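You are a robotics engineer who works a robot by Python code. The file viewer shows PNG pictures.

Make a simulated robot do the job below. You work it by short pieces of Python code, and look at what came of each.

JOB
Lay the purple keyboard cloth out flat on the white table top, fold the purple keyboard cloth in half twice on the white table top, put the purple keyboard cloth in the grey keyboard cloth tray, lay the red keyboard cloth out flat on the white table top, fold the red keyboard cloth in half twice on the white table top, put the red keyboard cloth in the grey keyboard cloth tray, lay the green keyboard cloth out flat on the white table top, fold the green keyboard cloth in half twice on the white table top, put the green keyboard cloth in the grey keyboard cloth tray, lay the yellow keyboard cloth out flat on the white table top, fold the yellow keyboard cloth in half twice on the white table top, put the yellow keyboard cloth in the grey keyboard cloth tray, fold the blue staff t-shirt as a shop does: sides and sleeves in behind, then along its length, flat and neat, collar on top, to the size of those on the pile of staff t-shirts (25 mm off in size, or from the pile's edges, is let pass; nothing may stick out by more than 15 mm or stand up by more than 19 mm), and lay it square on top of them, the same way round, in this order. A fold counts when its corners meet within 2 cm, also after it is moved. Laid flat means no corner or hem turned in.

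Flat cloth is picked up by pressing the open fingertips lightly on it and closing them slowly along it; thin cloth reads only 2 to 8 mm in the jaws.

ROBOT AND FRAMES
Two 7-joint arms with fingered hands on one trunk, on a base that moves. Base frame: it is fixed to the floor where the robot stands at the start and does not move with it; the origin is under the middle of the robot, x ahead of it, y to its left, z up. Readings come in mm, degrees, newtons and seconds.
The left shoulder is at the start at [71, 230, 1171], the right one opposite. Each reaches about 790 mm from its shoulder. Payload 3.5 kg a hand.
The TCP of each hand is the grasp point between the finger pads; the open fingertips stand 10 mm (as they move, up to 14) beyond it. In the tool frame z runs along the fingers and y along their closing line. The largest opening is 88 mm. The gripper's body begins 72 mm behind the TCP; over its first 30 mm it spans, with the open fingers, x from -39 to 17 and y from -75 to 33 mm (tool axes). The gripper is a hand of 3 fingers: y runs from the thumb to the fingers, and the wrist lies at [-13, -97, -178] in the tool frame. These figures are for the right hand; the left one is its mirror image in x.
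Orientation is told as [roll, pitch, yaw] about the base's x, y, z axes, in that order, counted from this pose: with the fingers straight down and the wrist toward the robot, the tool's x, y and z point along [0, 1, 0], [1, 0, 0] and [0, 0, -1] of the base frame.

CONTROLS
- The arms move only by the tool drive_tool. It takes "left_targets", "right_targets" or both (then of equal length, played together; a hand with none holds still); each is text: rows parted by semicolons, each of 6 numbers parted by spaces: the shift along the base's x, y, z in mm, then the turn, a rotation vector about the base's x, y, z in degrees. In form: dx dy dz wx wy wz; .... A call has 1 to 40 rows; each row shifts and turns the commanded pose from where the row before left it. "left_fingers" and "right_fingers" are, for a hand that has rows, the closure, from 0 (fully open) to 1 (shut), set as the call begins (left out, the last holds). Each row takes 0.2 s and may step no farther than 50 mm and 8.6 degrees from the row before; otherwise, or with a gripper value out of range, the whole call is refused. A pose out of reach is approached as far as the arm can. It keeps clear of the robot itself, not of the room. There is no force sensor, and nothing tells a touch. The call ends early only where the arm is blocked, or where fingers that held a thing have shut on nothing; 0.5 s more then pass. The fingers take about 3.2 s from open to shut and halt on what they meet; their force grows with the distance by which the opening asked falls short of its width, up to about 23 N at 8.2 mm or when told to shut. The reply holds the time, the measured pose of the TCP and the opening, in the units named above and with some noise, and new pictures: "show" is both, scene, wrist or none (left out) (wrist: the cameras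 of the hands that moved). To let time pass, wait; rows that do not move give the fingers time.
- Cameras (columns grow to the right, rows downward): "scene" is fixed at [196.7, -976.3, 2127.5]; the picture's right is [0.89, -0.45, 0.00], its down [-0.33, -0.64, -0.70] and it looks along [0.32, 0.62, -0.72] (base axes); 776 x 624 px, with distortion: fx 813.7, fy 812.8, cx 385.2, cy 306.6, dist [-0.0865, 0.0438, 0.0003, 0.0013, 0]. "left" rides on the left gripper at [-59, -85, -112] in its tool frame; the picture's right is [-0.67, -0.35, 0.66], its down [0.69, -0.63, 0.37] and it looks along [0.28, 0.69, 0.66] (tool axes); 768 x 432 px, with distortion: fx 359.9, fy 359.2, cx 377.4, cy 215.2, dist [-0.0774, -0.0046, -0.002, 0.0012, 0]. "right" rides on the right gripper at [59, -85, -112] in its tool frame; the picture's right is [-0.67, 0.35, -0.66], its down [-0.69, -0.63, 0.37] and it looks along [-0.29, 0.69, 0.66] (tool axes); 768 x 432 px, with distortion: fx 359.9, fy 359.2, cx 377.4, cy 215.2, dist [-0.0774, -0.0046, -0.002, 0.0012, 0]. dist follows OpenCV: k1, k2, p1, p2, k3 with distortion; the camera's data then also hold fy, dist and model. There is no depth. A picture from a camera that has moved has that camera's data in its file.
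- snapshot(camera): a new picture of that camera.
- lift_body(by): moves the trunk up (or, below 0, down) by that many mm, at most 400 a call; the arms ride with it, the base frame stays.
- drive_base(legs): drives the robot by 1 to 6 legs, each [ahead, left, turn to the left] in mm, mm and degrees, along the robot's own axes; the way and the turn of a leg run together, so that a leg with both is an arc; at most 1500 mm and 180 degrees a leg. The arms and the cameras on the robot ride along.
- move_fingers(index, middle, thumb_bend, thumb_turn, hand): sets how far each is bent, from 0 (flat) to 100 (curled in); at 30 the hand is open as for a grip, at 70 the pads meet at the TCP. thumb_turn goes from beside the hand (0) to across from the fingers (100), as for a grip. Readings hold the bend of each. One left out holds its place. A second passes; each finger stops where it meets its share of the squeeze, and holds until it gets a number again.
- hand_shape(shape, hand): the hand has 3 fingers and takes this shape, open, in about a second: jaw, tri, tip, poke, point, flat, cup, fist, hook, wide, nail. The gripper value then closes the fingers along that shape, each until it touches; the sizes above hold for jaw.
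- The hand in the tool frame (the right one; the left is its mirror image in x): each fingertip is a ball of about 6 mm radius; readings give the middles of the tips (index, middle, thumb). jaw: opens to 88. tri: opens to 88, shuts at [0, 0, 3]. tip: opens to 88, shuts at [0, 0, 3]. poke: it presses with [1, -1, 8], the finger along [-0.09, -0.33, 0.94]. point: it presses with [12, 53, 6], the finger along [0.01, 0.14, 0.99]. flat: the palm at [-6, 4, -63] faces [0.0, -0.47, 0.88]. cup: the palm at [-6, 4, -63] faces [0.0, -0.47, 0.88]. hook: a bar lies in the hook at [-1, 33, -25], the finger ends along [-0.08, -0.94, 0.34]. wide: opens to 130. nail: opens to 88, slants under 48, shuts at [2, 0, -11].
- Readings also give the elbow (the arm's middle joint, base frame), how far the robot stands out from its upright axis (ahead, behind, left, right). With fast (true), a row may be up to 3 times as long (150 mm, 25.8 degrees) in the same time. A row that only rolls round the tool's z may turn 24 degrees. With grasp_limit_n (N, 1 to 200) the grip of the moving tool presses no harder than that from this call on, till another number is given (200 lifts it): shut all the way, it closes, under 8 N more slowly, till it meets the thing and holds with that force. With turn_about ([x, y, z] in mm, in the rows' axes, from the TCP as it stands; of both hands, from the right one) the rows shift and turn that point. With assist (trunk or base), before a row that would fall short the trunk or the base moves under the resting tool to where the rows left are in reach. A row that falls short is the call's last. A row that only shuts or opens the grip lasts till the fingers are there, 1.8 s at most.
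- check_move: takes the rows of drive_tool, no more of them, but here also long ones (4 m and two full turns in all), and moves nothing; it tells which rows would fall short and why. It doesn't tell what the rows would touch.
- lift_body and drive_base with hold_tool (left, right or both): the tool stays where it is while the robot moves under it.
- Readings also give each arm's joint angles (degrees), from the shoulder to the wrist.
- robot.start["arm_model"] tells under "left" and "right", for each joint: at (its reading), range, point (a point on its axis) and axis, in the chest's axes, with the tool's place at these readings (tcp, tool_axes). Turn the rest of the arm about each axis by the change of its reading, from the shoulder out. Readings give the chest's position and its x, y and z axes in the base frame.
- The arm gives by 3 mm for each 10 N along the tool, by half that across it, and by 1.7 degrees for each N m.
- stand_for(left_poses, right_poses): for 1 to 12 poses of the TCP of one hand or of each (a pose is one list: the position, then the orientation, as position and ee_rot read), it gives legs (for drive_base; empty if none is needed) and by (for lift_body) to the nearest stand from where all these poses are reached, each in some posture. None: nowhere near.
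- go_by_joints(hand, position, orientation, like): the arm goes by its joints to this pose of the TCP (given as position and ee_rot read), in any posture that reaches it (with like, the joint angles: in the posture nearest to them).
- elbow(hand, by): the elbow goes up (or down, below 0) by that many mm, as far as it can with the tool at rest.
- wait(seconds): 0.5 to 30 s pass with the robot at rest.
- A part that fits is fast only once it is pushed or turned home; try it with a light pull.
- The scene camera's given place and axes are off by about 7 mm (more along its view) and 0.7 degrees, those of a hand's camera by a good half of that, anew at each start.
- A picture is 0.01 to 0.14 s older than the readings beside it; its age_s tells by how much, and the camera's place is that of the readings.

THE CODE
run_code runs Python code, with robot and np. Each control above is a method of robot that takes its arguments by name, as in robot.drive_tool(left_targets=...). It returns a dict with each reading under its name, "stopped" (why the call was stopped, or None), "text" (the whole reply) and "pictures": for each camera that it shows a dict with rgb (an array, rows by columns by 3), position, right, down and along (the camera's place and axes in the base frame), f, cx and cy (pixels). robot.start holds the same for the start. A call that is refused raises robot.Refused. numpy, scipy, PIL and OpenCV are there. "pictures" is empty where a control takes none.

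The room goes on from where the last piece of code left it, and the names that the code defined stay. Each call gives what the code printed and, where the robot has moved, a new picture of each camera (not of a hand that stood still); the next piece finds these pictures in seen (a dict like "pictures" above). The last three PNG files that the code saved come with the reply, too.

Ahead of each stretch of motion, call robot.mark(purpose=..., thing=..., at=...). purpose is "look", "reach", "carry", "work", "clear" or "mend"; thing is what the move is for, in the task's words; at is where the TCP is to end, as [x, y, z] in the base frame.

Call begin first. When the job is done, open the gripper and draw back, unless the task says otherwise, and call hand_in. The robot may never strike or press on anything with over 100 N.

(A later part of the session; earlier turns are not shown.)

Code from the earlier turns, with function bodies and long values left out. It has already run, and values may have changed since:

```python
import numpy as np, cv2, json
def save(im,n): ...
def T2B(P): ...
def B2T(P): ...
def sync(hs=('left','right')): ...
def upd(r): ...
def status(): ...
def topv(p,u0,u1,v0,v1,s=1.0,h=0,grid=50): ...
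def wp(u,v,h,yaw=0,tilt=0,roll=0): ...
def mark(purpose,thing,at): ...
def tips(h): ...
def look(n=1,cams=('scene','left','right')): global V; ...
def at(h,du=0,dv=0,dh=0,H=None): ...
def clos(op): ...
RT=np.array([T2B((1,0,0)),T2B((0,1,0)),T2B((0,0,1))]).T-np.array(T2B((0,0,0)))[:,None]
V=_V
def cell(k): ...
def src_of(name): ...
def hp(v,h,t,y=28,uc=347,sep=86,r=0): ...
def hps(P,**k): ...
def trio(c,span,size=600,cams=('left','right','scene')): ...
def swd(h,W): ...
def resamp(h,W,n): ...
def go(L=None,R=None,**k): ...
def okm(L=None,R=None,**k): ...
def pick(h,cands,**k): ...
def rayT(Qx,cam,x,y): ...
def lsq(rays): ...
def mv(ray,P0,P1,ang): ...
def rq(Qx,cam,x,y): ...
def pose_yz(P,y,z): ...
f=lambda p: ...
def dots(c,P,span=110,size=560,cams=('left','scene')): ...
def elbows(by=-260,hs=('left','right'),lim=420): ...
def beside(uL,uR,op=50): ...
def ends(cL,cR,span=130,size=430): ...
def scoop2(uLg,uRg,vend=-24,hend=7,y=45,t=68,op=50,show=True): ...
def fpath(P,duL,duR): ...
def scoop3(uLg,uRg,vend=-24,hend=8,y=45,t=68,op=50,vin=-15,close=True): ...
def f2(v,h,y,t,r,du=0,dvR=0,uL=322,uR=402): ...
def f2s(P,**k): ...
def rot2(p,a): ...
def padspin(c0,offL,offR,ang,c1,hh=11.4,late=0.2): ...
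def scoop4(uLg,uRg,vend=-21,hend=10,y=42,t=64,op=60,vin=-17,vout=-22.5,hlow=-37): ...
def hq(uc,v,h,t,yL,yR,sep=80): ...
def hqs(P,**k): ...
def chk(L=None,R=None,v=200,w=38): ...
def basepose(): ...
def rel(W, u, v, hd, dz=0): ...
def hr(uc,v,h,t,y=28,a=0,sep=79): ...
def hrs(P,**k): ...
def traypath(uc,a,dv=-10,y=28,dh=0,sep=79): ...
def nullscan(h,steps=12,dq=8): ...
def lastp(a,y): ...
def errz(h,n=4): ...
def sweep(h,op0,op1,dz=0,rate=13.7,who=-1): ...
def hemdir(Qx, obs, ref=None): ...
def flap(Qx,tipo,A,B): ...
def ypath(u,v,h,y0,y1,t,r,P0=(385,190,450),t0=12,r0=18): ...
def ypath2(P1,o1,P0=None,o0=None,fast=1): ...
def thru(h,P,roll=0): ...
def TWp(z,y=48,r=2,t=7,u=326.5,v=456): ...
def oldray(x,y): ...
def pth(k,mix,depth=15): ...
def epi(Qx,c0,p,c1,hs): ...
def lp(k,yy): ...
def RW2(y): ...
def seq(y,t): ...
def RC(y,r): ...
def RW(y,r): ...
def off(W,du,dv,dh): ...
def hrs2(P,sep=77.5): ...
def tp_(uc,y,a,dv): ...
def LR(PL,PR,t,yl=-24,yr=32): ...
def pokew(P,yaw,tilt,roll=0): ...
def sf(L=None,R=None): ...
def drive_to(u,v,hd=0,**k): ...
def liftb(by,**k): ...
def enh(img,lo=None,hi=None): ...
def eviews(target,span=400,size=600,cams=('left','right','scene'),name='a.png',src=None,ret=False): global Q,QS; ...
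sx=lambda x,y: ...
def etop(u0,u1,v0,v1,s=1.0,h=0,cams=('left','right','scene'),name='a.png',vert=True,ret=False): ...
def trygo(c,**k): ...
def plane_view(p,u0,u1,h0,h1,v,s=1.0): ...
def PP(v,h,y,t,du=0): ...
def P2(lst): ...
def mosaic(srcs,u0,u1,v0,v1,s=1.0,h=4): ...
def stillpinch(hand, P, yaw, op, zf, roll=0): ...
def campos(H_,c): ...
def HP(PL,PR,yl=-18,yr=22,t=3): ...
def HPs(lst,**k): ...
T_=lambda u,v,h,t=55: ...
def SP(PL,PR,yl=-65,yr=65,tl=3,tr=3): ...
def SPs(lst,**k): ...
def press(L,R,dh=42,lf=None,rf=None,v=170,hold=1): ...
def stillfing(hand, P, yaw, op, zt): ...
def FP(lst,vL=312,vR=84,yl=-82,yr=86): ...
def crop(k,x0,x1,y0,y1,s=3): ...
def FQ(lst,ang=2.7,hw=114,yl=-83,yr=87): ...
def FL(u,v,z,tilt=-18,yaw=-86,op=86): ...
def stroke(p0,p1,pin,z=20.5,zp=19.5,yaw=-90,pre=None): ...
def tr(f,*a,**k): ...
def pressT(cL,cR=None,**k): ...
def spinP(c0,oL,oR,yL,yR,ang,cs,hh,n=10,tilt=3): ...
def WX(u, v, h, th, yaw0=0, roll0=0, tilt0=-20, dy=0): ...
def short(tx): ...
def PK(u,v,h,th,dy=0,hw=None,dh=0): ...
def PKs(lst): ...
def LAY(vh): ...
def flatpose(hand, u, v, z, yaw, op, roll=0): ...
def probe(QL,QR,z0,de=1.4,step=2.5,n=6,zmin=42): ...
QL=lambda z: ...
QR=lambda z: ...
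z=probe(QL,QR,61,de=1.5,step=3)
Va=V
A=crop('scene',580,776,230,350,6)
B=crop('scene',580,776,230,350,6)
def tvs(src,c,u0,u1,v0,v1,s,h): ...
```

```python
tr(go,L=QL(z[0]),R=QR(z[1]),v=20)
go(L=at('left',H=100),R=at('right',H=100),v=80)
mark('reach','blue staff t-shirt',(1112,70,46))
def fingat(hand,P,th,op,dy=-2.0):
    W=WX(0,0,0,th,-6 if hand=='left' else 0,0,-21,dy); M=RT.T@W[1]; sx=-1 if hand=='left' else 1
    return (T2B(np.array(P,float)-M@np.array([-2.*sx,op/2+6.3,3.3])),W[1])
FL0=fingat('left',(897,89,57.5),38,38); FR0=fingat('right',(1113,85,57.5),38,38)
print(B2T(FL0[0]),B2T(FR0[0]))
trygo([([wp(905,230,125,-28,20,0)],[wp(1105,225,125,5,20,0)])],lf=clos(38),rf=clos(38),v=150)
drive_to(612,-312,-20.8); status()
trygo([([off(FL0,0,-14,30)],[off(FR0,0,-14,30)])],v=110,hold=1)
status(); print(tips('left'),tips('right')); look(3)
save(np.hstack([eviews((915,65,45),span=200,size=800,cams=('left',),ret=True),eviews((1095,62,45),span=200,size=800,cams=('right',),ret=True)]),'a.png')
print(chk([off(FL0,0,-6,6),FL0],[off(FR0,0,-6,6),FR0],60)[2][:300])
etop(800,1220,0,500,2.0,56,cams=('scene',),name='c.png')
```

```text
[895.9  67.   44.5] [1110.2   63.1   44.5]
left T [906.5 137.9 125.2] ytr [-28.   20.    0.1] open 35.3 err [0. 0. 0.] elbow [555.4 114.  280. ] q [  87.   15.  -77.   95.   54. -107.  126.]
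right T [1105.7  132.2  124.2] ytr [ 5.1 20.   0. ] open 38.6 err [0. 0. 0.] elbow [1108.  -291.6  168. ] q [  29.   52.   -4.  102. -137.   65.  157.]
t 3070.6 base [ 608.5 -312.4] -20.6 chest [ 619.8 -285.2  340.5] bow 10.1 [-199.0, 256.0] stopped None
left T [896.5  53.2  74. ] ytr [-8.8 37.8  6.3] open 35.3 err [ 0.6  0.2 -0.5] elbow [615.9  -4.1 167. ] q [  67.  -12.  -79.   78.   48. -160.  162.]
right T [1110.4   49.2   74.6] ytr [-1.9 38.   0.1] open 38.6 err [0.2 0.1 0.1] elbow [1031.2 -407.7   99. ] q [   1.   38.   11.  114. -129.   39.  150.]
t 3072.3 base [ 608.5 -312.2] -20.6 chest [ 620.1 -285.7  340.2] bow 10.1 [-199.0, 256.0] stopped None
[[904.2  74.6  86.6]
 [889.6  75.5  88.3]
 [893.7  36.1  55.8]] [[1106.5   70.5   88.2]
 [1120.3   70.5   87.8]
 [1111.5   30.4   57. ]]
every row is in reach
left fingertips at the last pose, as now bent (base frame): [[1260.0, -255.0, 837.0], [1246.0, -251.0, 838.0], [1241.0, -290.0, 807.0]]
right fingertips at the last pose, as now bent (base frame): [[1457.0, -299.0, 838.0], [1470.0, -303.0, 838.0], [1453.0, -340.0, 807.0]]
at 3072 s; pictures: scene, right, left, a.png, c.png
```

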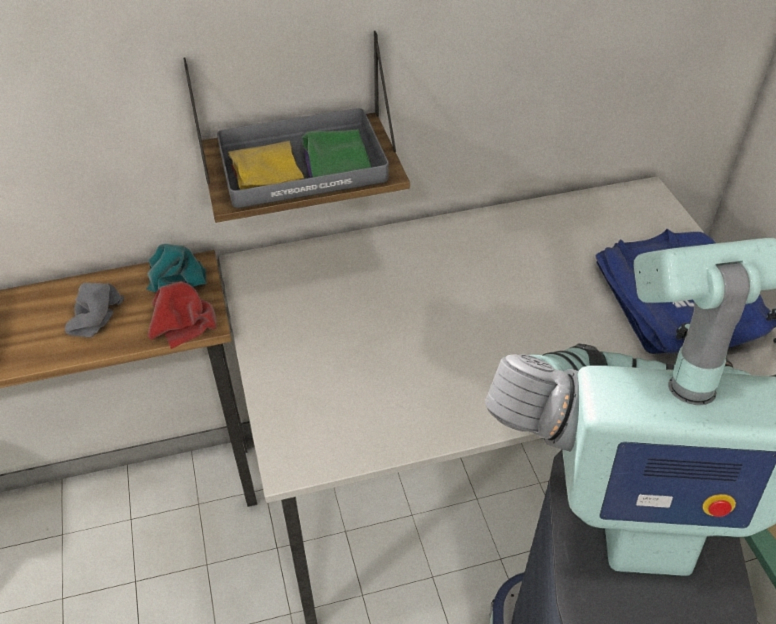

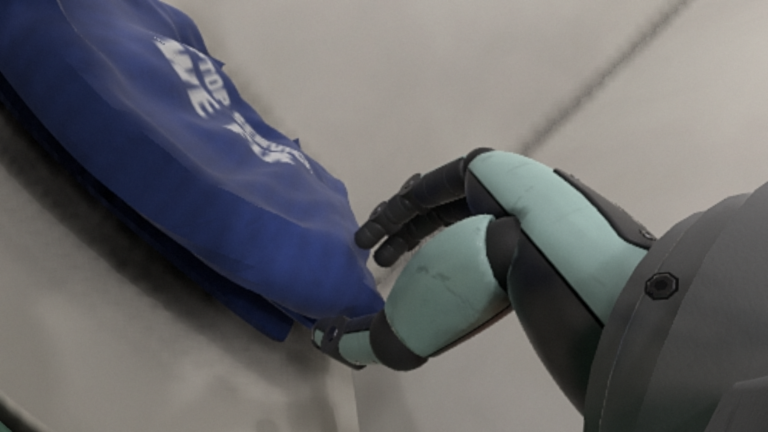

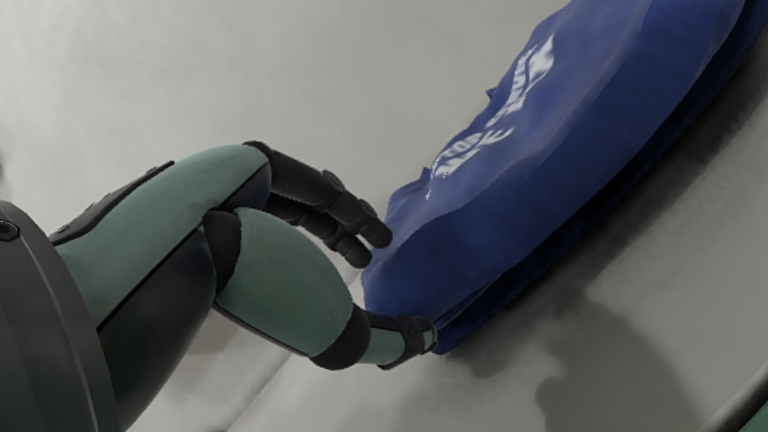

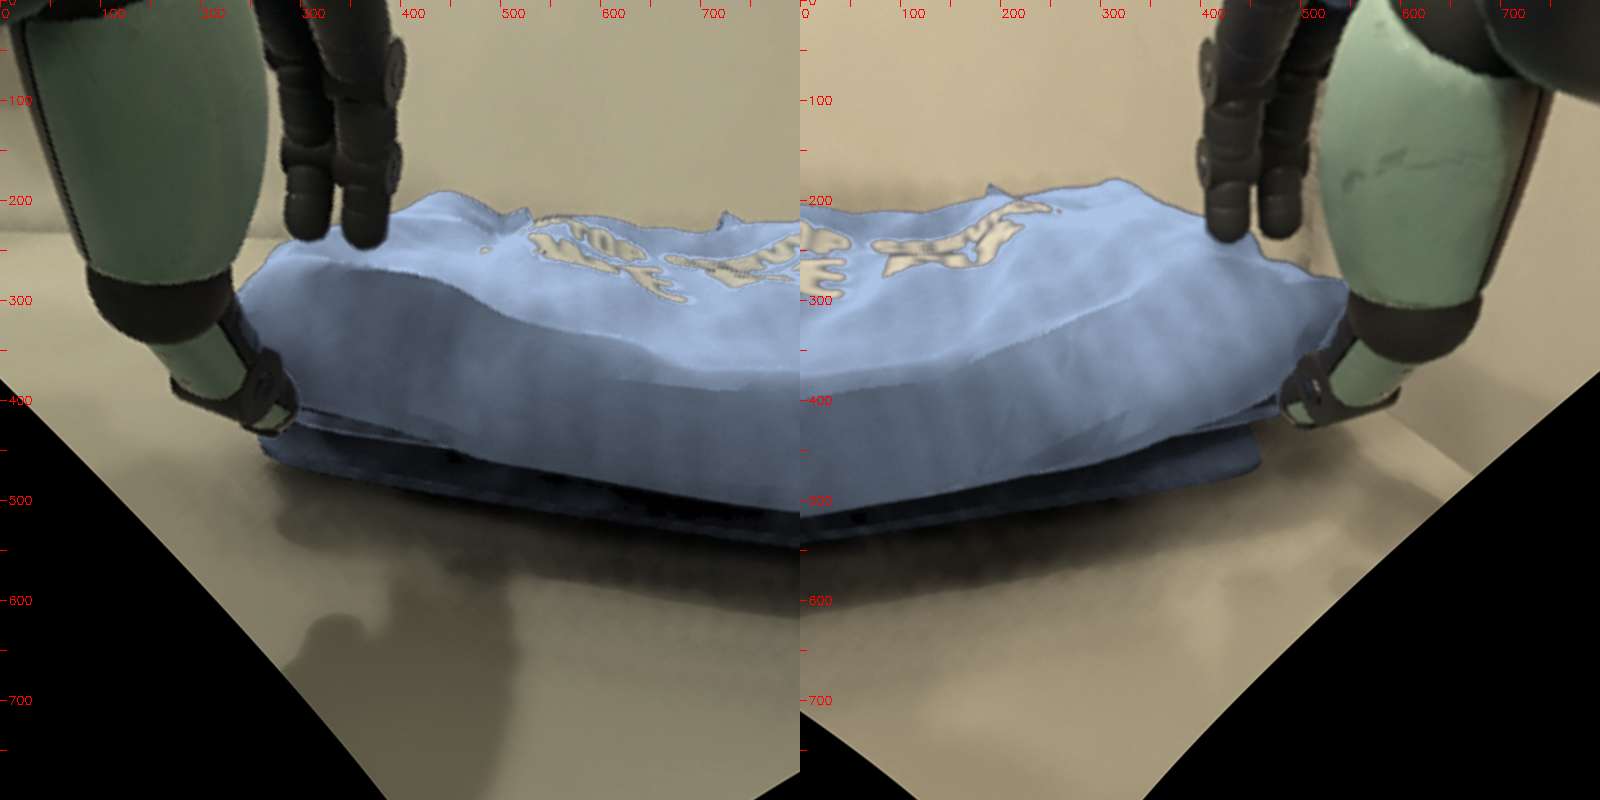

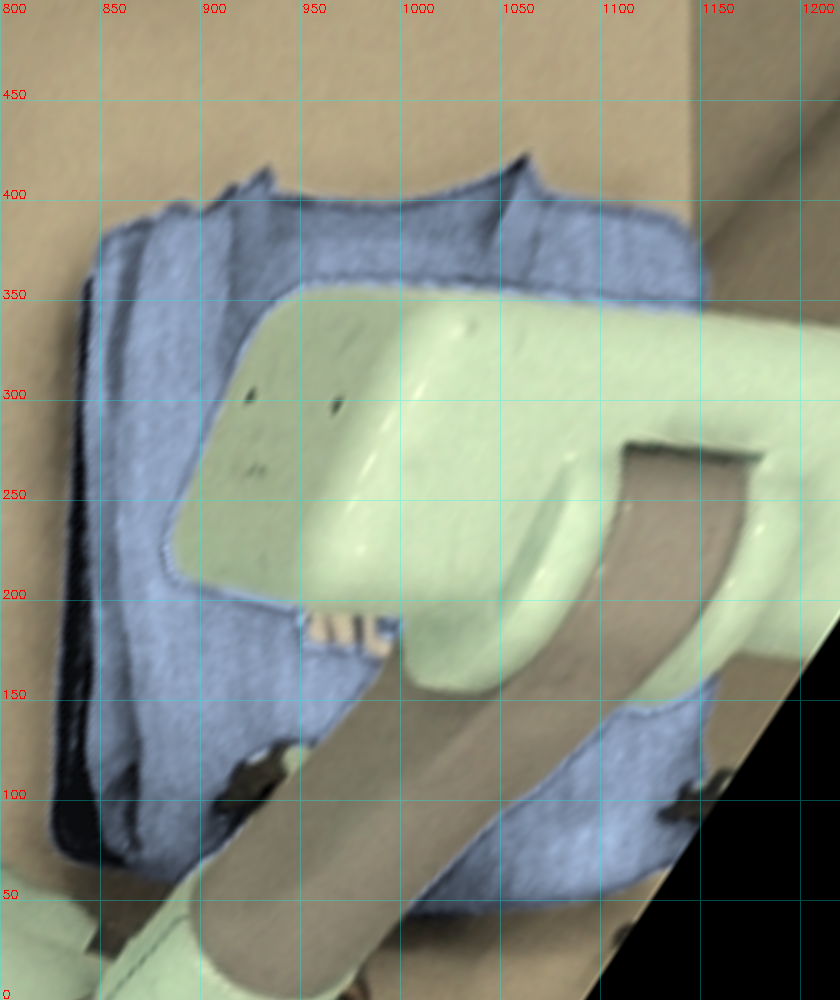

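```python
r=robot.elbow(hand='right',by=130.0); upd(r); sync(); status()
def thumbat(hand,P,th,op,dy=-2.0):
    W=WX(0,0,0,th,-6 if hand=='left' else 0,0,-21,dy); M=RT.T@W[1]
    return (T2B(np.array(P,float)-M@np.array([0,-(op/2+6.5),3-1.6*min(op,30)/30])),W[1])
GL0=thumbat('left',(892,60,25),42,46); GR0=thumbat('right',(1112,56,25),42,46)
GL1=fingat('left',(897,90,57.5),38,3); GR1=fingat('right',(1113,86,57.5),38,3)
print([B2T(w[0]).round(1) for w in(GL0,GL1,GR0,GR1)])
trygo([([off(GL0,0,-24,8),off(GL0,0,-12,0),GL0],[off(GR0,0,-24,8),off(GR0,0,-12,0),GR0])],lf=clos(46),rf=clos(46),v=40,hold=1)
status(); print(tips('left'),tips('right'))
look(1); A=np.hstack([eviews((905,70,45),span=170,size=600,cams=('left',),ret=True),eviews((1105,66,45),span=170,size=600,cams=('right',),ret=True)])
tr(go,L=GL1,R=GR1,lf=1.0,rf=1.0,v=5.5,w=2.6,ease=False,hold=4)
print(tips('left'),tips('right'),errz('left'),errz('right'))
look(2); B=np.hstack([eviews((905,70,45),span=170,size=600,cams=('left',),ret=True),eviews((1105,66,45),span=170,size=600,cams=('right',),ret=True)])
save(np.vstack([A,B]),'a.png')
```

```text
left T [896.4  53.1  74.2] ytr [-8.8 37.8  6.2] open 35.3 err [0. 0. 0.] elbow [615.9  -4.1 168. ] q [  67.  -12.  -79.   78.   48. -160.  162.]
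right T [1110.5   48.9   74.8] ytr [-1.9 38.   0.1] open 38.6 err [0. 0. 0.] elbow [1076.2 -422.9  148. ] q [  -0.   52.    2.  114. -131.   24.  170.]
t 3073.2 base [ 608.5 -312.3] -20.6 chest [ 620.1 -286.2  341.1] bow 10.0 [-199.0, 256.0] stopped None
[array([895.7,  80.8,  45.6]), array([898.1,  81.7,  55.1]), array([1112.7,   77. ,   45.8]), array([1110.7,   77.9,   55.3])]
left T [895.3  80.4  46.1] ytr [-9.4 41.5  7.3] open 44.2 err [-0.4 -0.4  0.5] elbow [611.7   1.1 169. ] q [  68.  -10.  -84.   72.   39. -147.  157.]
right T [1112.9   76.6   45.8] ytr [-1.9 42.  -0.3] open 45.6 err [ 0.1 -0.4  0. ] elbow [1051.3 -396.4  112. ] q [   4.   43.   -0.  105. -119.   20.  151.]
t 3075.2 base [ 608.5 -312.3] -20.6 chest [ 619.9 -286.3  340.7] bow 10.0 [-199.0, 256.0] stopped None
[[904.2 104.5  62.9]
 [888.1 103.9  64.6]
 [891.7  61.3  25.1]] [[1108.   101.1   61.9]
 [1122.6   99.9   63.2]
 [1111.9   56.5   25.1]]
[[902.1  88.1  57. ]
 [892.8  88.6  57.3]
 [897.4  76.3  50. ]] [[1105.4   86.    57.8]
 [1119.8   83.1   56.2]
 [1109.7   71.3   49.3]] [-0.2 -0.3  1.4] [-0.3  0.3  2.3]
at 3078 s; pictures: scene, right, left, a.png
```

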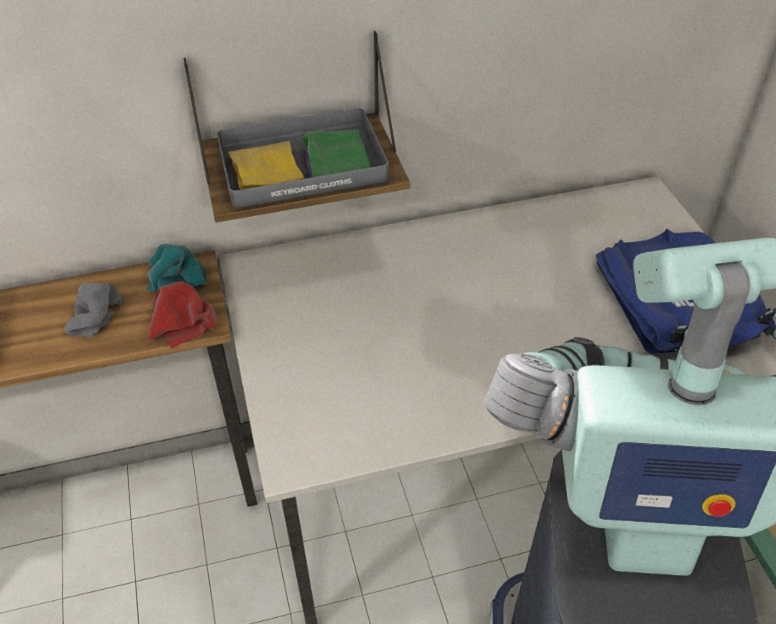

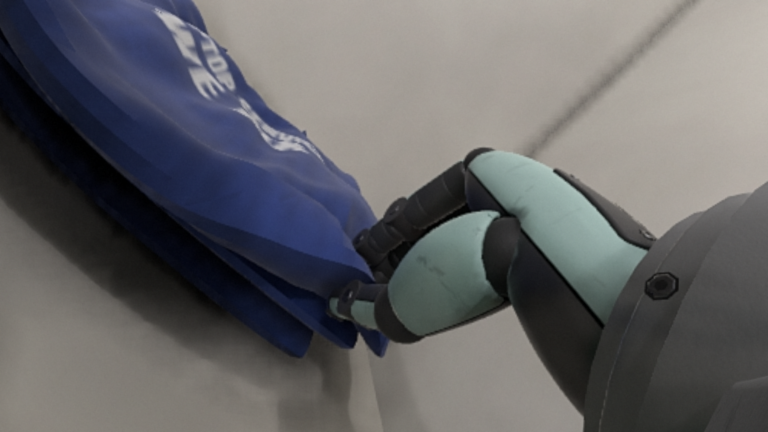

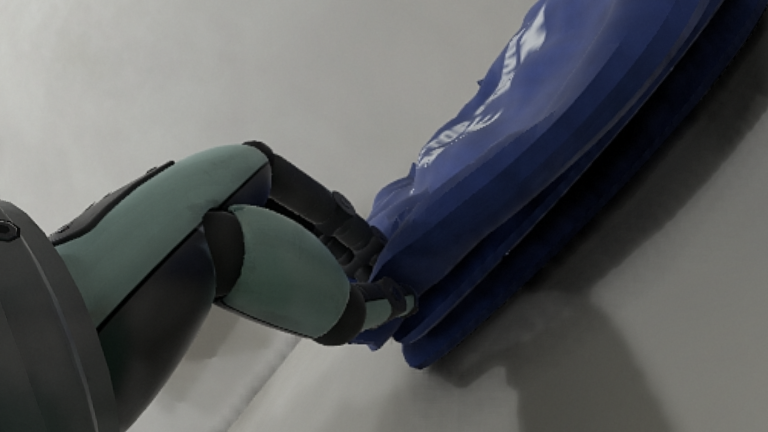

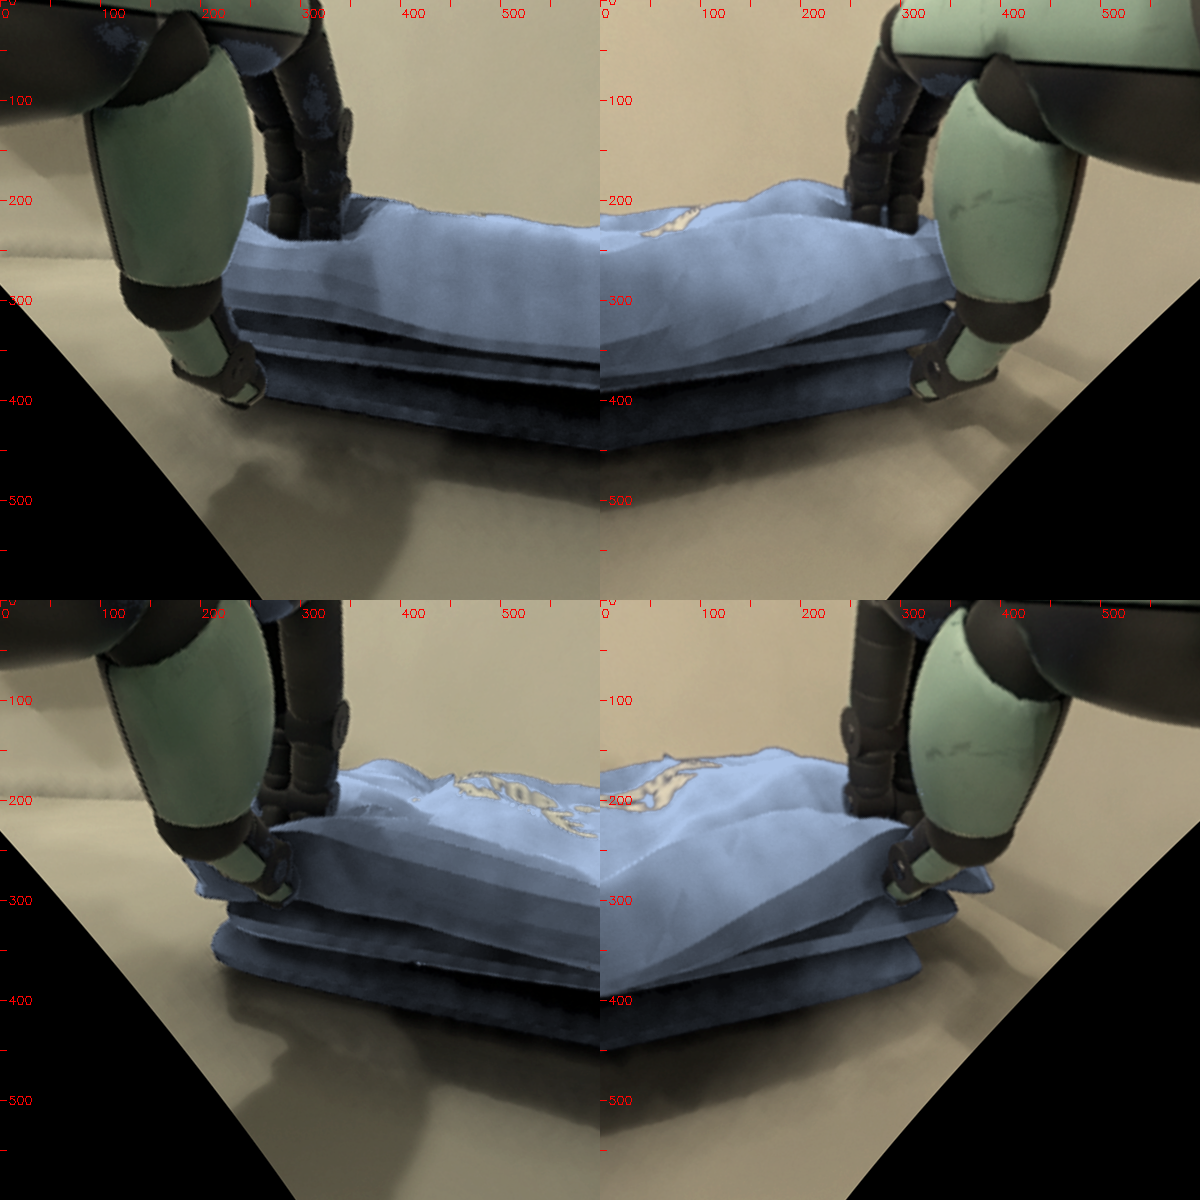

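```python
mark('carry','blue staff t-shirt',(1112,100,57))
tr(go,L=at('left',0.8,22,1.5),R=at('right',0.8,22,1.5),v=18,hold=2)
status(); print(tips('left'),tips('right')); look(3)
save(np.hstack([eviews((935,100,55),span=220,size=700,cams=('left',),ret=True),eviews((1075,96,55),span=220,size=700,cams=('right',),ret=True)]),'a.png')
etop(800,1220,0,500,2.0,56,cams=('scene',),name='c.png')
```

```text
left T [899.1 101.9  58.5] ytr [-9.7 37.8  7.2] open 0.0 err [ 0.2 -1.8  1.9] elbow [611.   19.3 185. ] q [  72.   -8.  -81.   73.   41. -142.  151.]
right T [1111.4   98.3   58.4] ytr [-2.1 37.9  0.1] open 0.0 err [-0.1 -1.6  1.6] elbow [1037.9 -361.5   95. ] q [  10.   37.    4.  105. -132.   36.  151.]
t 3080.7 base [ 608.5 -312.2] -20.6 chest [ 619.2 -287.2  341.2] bow 10.0 [-199.0, 256.0] stopped None
[[903.4 108.6  59. ]
 [887.7 107.2  58.5]
 [898.4  96.9  50.8]] [[1107.   105.4   58.1]
 [1120.9  103.1   57. ]
 [1110.7   91.3   50.2]]
at 3081 s; pictures: scene, right, left, a.png, c.png
```

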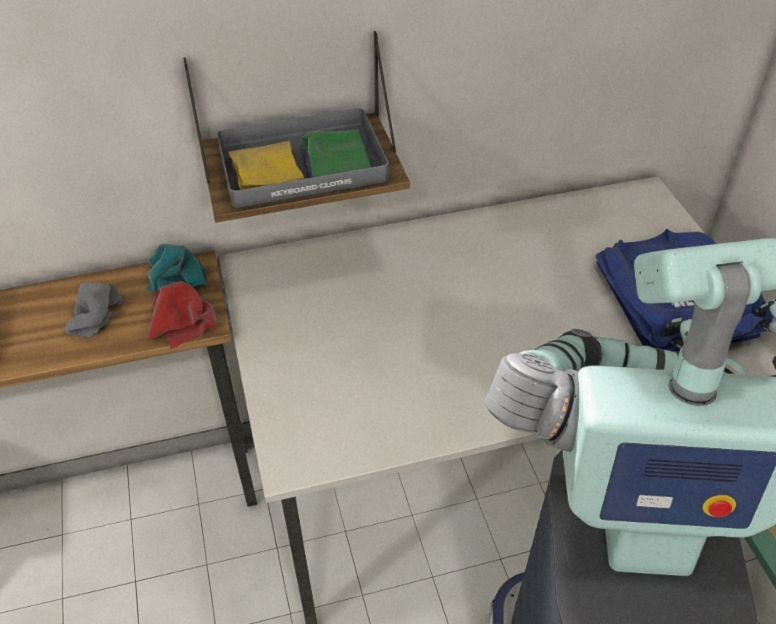

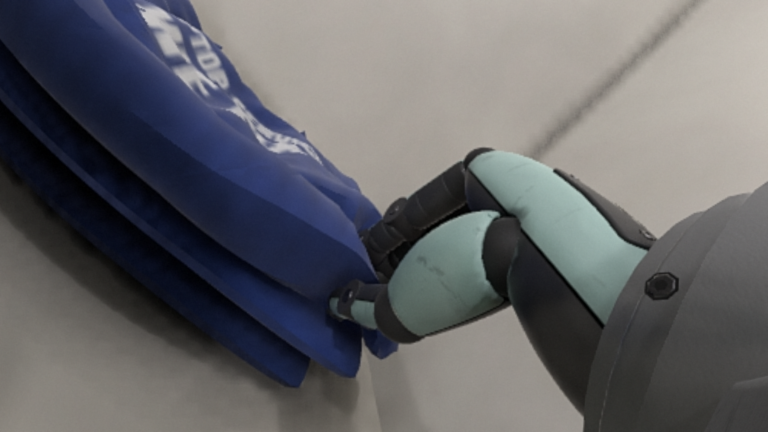

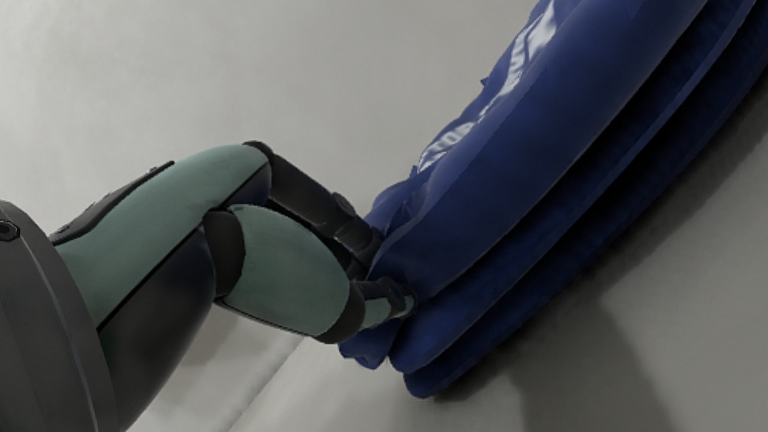

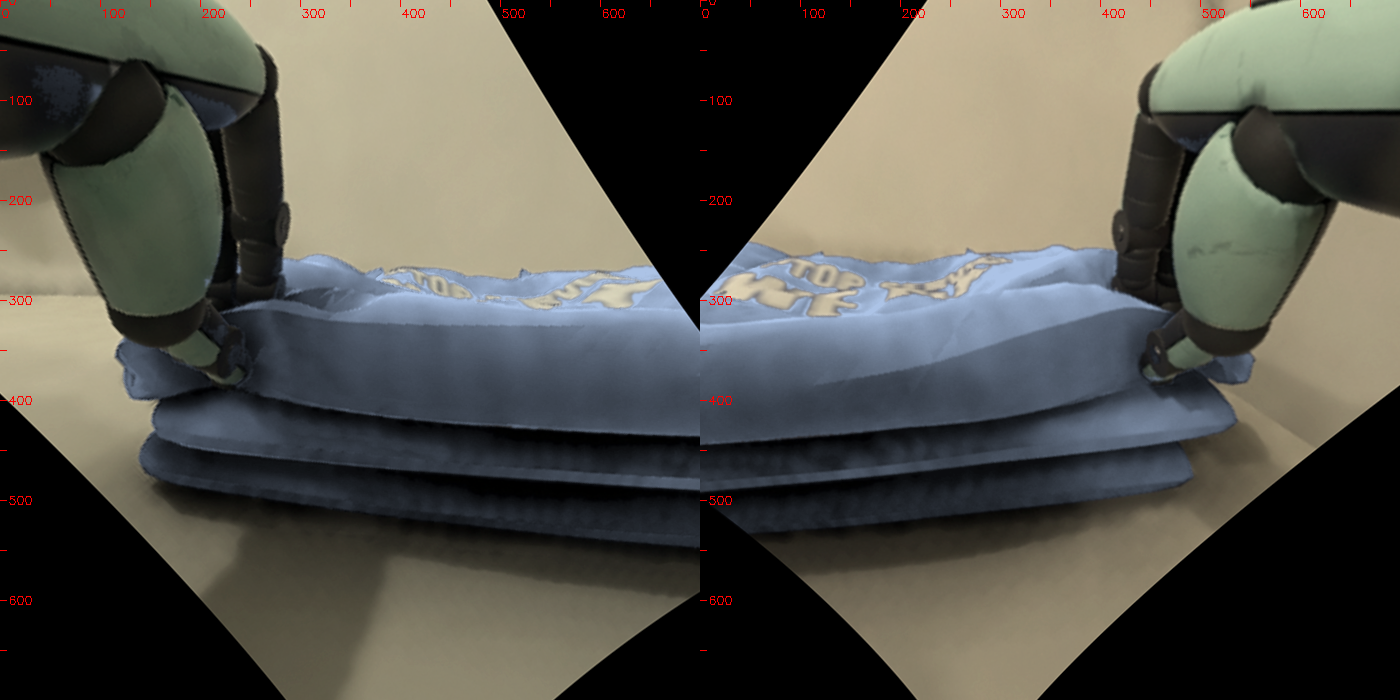

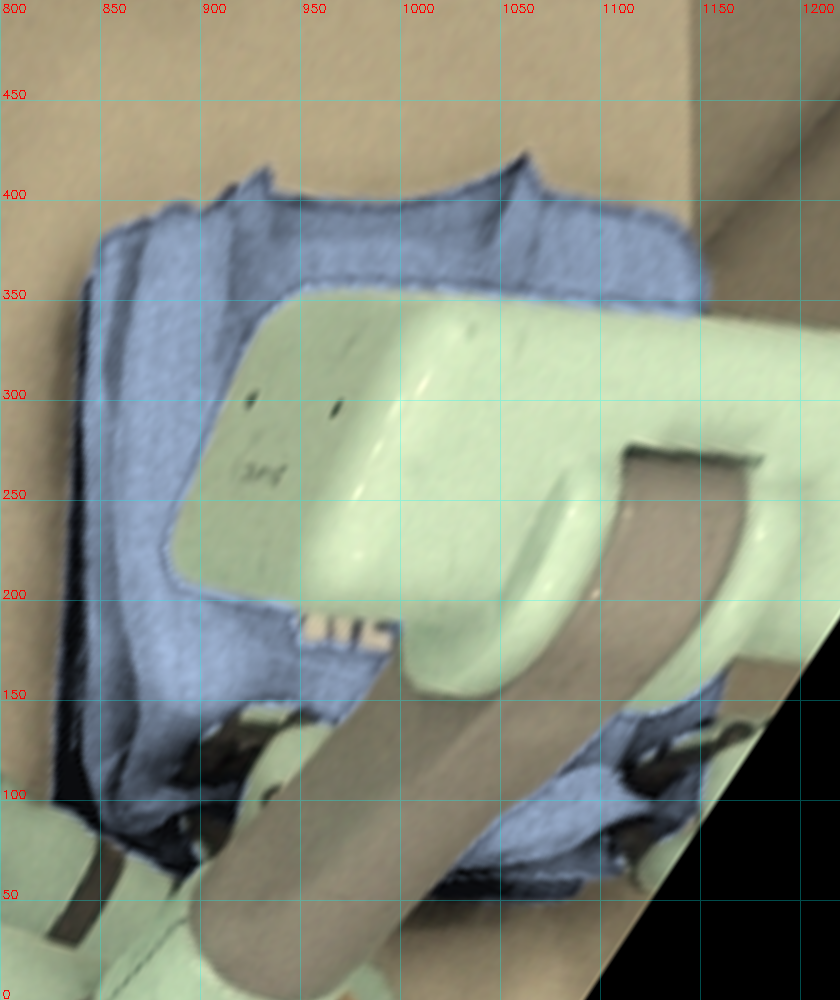

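```python
HW=106.4
def LAY(vh): return 1004+(vh-83)*0.03
pU=[(LAY(108),108,90,38,-1.3),(LAY(148),148,140,40,-1.6),(LAY(200),200,200,41,-2),(LAY(240),240,238,42,-2)]
pV=[(LAY(305),305,292,43,-2),(LAY(385),385,352,44,-2),(LAY(425),425,394,44,-2),(LAY(460),460,398,44,-2)]
LU,RU=PKs(pU); LV,RV=PKs(pV)
trygo([(LU,RU)],v=70,w=20,hold=1); status()
st=(605,-224,-20.6); ok,n,tx=chk([rel(w,*st) for w in [LU[-1]]+LV],[rel(w,*st) for w in [RU[-1]]+RV],150,30); print(ok,short(tx)); assert ok
drive_to(*st,hold_tool='both'); status()
trygo([(LV,RV)],v=75,w=20,hold=4)
status(); print(tips('left'),tips('right')); look(3)
save(np.hstack([enh(V['left']['rgb']),enh(V['right']['rgb'])]),'a.png')
save(crop('scene',500,776,70,370,4),'b.png')
```

```text
left T [903.1 243.4 238.3] ytr [-9.7 41.6  7.4] open 0.0 err [ 0.7 -0.3  0.3] elbow [595.6  97.9 331. ] q [  98.   10.  -76.   75.   53. -126.  135.]
right T [1115.5  236.3  236.3] ytr [-2.  41.9 -0.3] open 0.0 err [ 0.5  0.  -0.2] elbow [1061.1 -194.1  153. ] q [  44.   35.    5.   93. -150.   57.  157.]
t 3084.8 base [ 608.5 -312.3] -20.6 chest [ 619.9 -284.1  341. ] bow 10.1 [-199.0, 256.0] stopped None
True every row is in reach
left T [904.3 242.7 238.8] ytr [-9.8 41.7  7.4] open 0.0 err [0. 0. 0.] elbow [614.1 161.  281. ] q [  90.    1.  -67.   84.   59. -154.  147.]
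right T [1116.9  234.9  236.7] ytr [-2.1 42.  -0.3] open 0.0 err [0. 0. 0.] elbow [1072.8 -181.5  131.9] q [  30.   40.   12.  110. -146.   62.  159.]
t 3087.6 base [ 607.3 -218.4] -20.5 chest [ 617.3 -196.5  339.7] bow 10.2 [-198.0, 256.0] stopped None
left T [908.3 464.5 397.5] ytr [-9.5 43.5  7.2] open 0.0 err [-0.7  0.7 -0.5] elbow [621.2 156.3 420. ] q [116.   8. -74.  35.  47. -84.  97.]
right T [1121.1  456.6  397. ] ytr [-2.  43.9  0.2] open 0.0 err [-0.5  0.3  0.5] elbow [1029.1   22.9  327. ] q [  86.   33.   -0.   46. -145.   53.  145.]
t 3093.5 base [ 607.3 -218.5] -20.5 chest [ 616.8 -194.2  339.5] bow 10.3 [-198.0, 256.0] stopped None
[[914.8 470.2 398. ]
 [900.3 470.  396.7]
 [908.4 460.4 388.5]] [[1115.8  463.3  398.5]
 [1130.6  461.6  396.1]
 [1120.9  451.4  387.8]]
at 3095 s; pictures: scene, right, left, a.png, b.png
```

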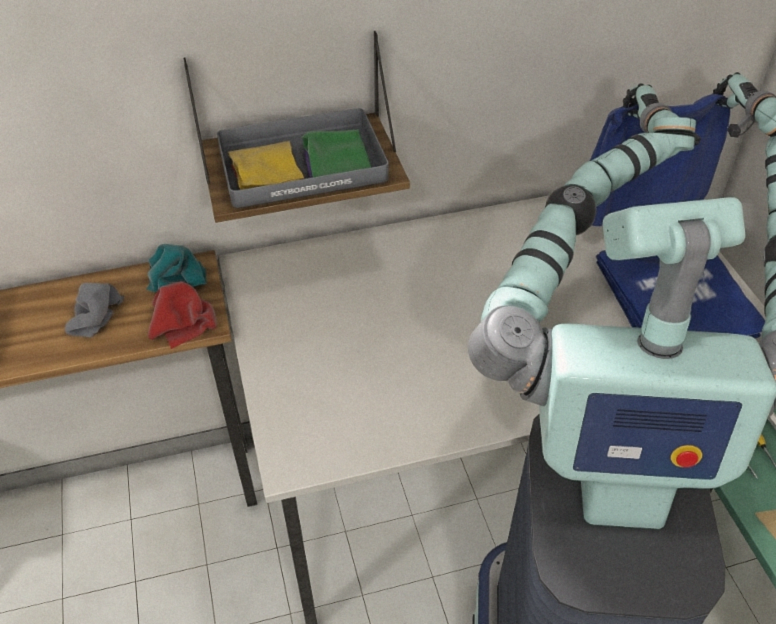

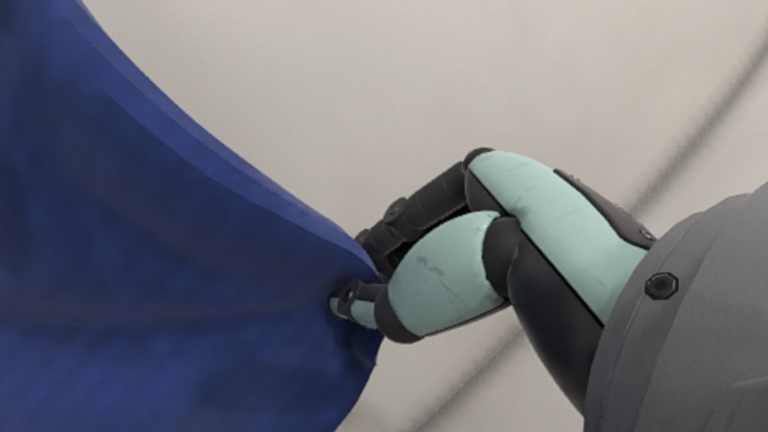

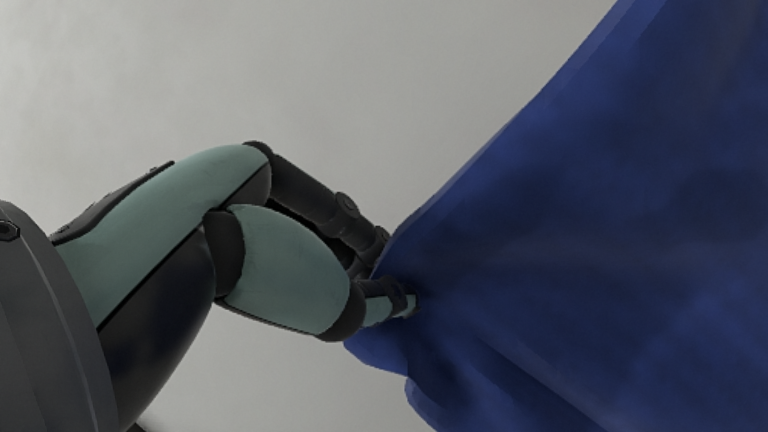

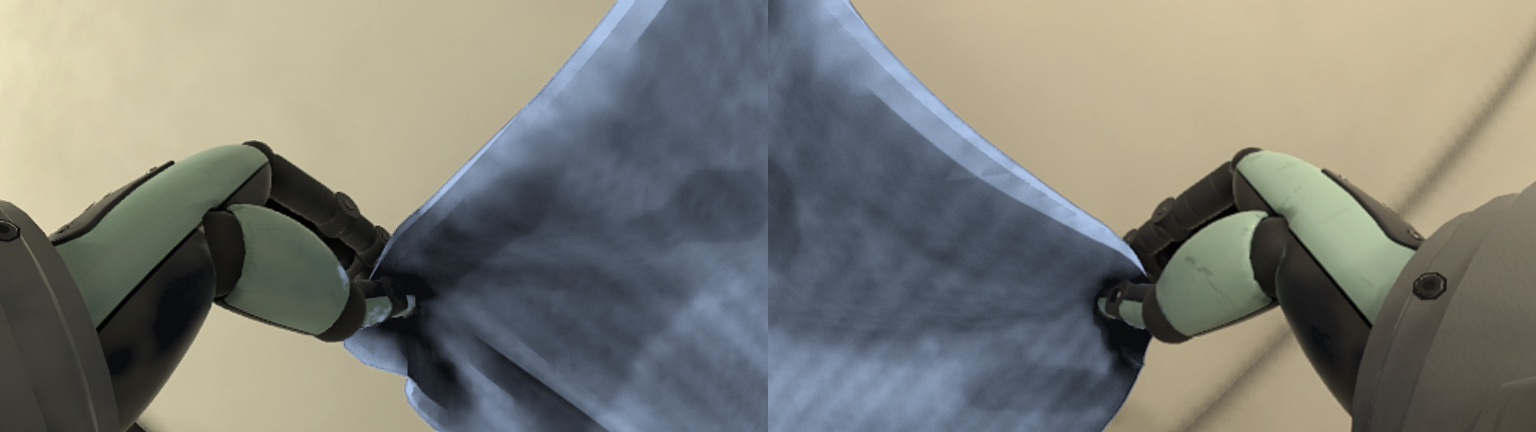

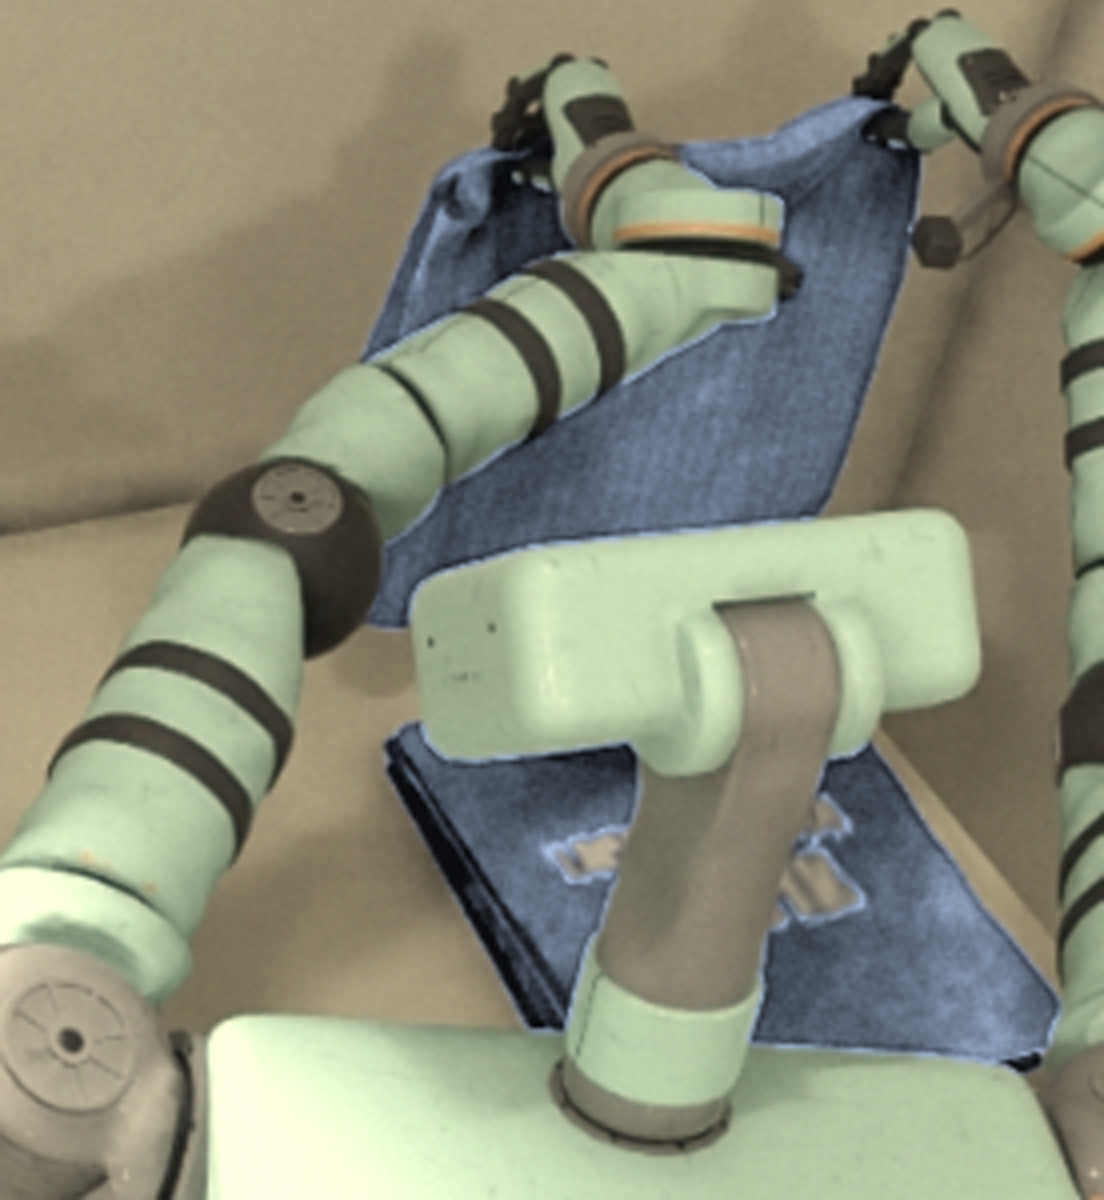

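```python
HW=109.0
pA=[(LAY(462),462,340,44,-2),(LAY(410),410,326,44,-2),(LAY(350),350,310,44,-2),(LAY(300),300,282,43,-2),(LAY(255),255,245,42,-2)]
pB=[(LAY(226),226,236,42,-2),(LAY(182),182,188,41,-2),(LAY(150),150,134,40,-1.8),(LAY(136),136,90,39,-1.6),(LAY(128),128,62,38,-1.5)]
LA,RA=PKs(pA); LB,RB=PKs(pB)
trygo([(LA,RA)],v=70,w=20,hold=1); status()
st=(610,-305,-20.5); ok,n,tx=chk([rel(w,*st) for w in [LA[-1]]+LB],[rel(w,*st) for w in [RA[-1]]+RB],150,30); print(ok,short(tx)); assert ok
drive_to(*st,hold_tool='both'); status()
trygo([(LB,RB)],v=60,w=20,hold=2)
status(); print(tips('left'),tips('right')); look(3)
save(np.hstack([eviews((935,125,55),span=220,size=700,cams=('left',),ret=True),eviews((1075,120,55),span=220,size=700,cams=('right',),ret=True)]),'a.png')
etop(800,1220,0,500,2.0,56,cams=('scene',),name='c.png')
```

```text
left T [900.1 258.9 244.8] ytr [-9.6 41.7  6.9] open 0.0 err [-0.2  0.1 -0.2] elbow [607.1 169.7 287. ] q [  91.    4.  -67.   84.   57. -150.  144.]
right T [1117.4  251.7  244. ] ytr [-2.2 42.   0.2] open 0.0 err [-0.7  0.5  0.5] elbow [1074.2 -163.8  138. ] q [  34.   40.   11.  107. -147.   62.  159.]
t 3100.4 base [ 607.2 -218.5] -20.5 chest [ 617.2 -195.5  339. ] bow 10.2 [-198.0, 256.0] stopped None
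True every row is in reach
left T [899.6 261.1 244. ] ytr [-9.5 41.7  6.9] open 0.0 err [0. 0. 0.] elbow [589.6 106.8 334. ] q [  99.   12.  -76.   75.   52. -123.  133.]
right T [1117.1  253.9  243.5] ytr [-2.2 42.   0.1] open 0.0 err [0. 0. 0.] elbow [1059.4 -176.1  160. ] q [  47.   34.    5.   90. -150.   57.  156.]
t 3103.1 base [ 606.2 -302.5] -20.4 chest [ 619.8 -280.1  339.3] bow 10.3 [-198.0, 257.0] stopped None
left T [896.2 129.5  62.9] ytr [-8.9 37.7  6.7] open 0.0 err [-0.2 -1.4  0.9] elbow [610.2  42.7 206. ] q [  77.   -4.  -84.   74.   48. -140.  154.]
right T [1114.2  124.3   61.9] ytr [-1.8 38.   0.2] open 0.0 err [-0.1 -0.9  1.4] elbow [1017.7 -323.7   77. ] q [  15.   30.    9.  101. -134.   43.  142.]
t 3108.1 base [ 606.2 -302.3] -20.4 chest [ 619.3 -281.8  339.3] bow 10.2 [-198.0, 257.0] stopped None
[[902.6 135.3  62.7]
 [888.1 134.8  61.6]
 [895.8 123.6  54.3]] [[1109.3  131.    62.2]
 [1123.3  129.1   59. ]
 [1113.7  117.8   52.3]]
at 3109 s; pictures: scene, right, left, a.png, c.png
```

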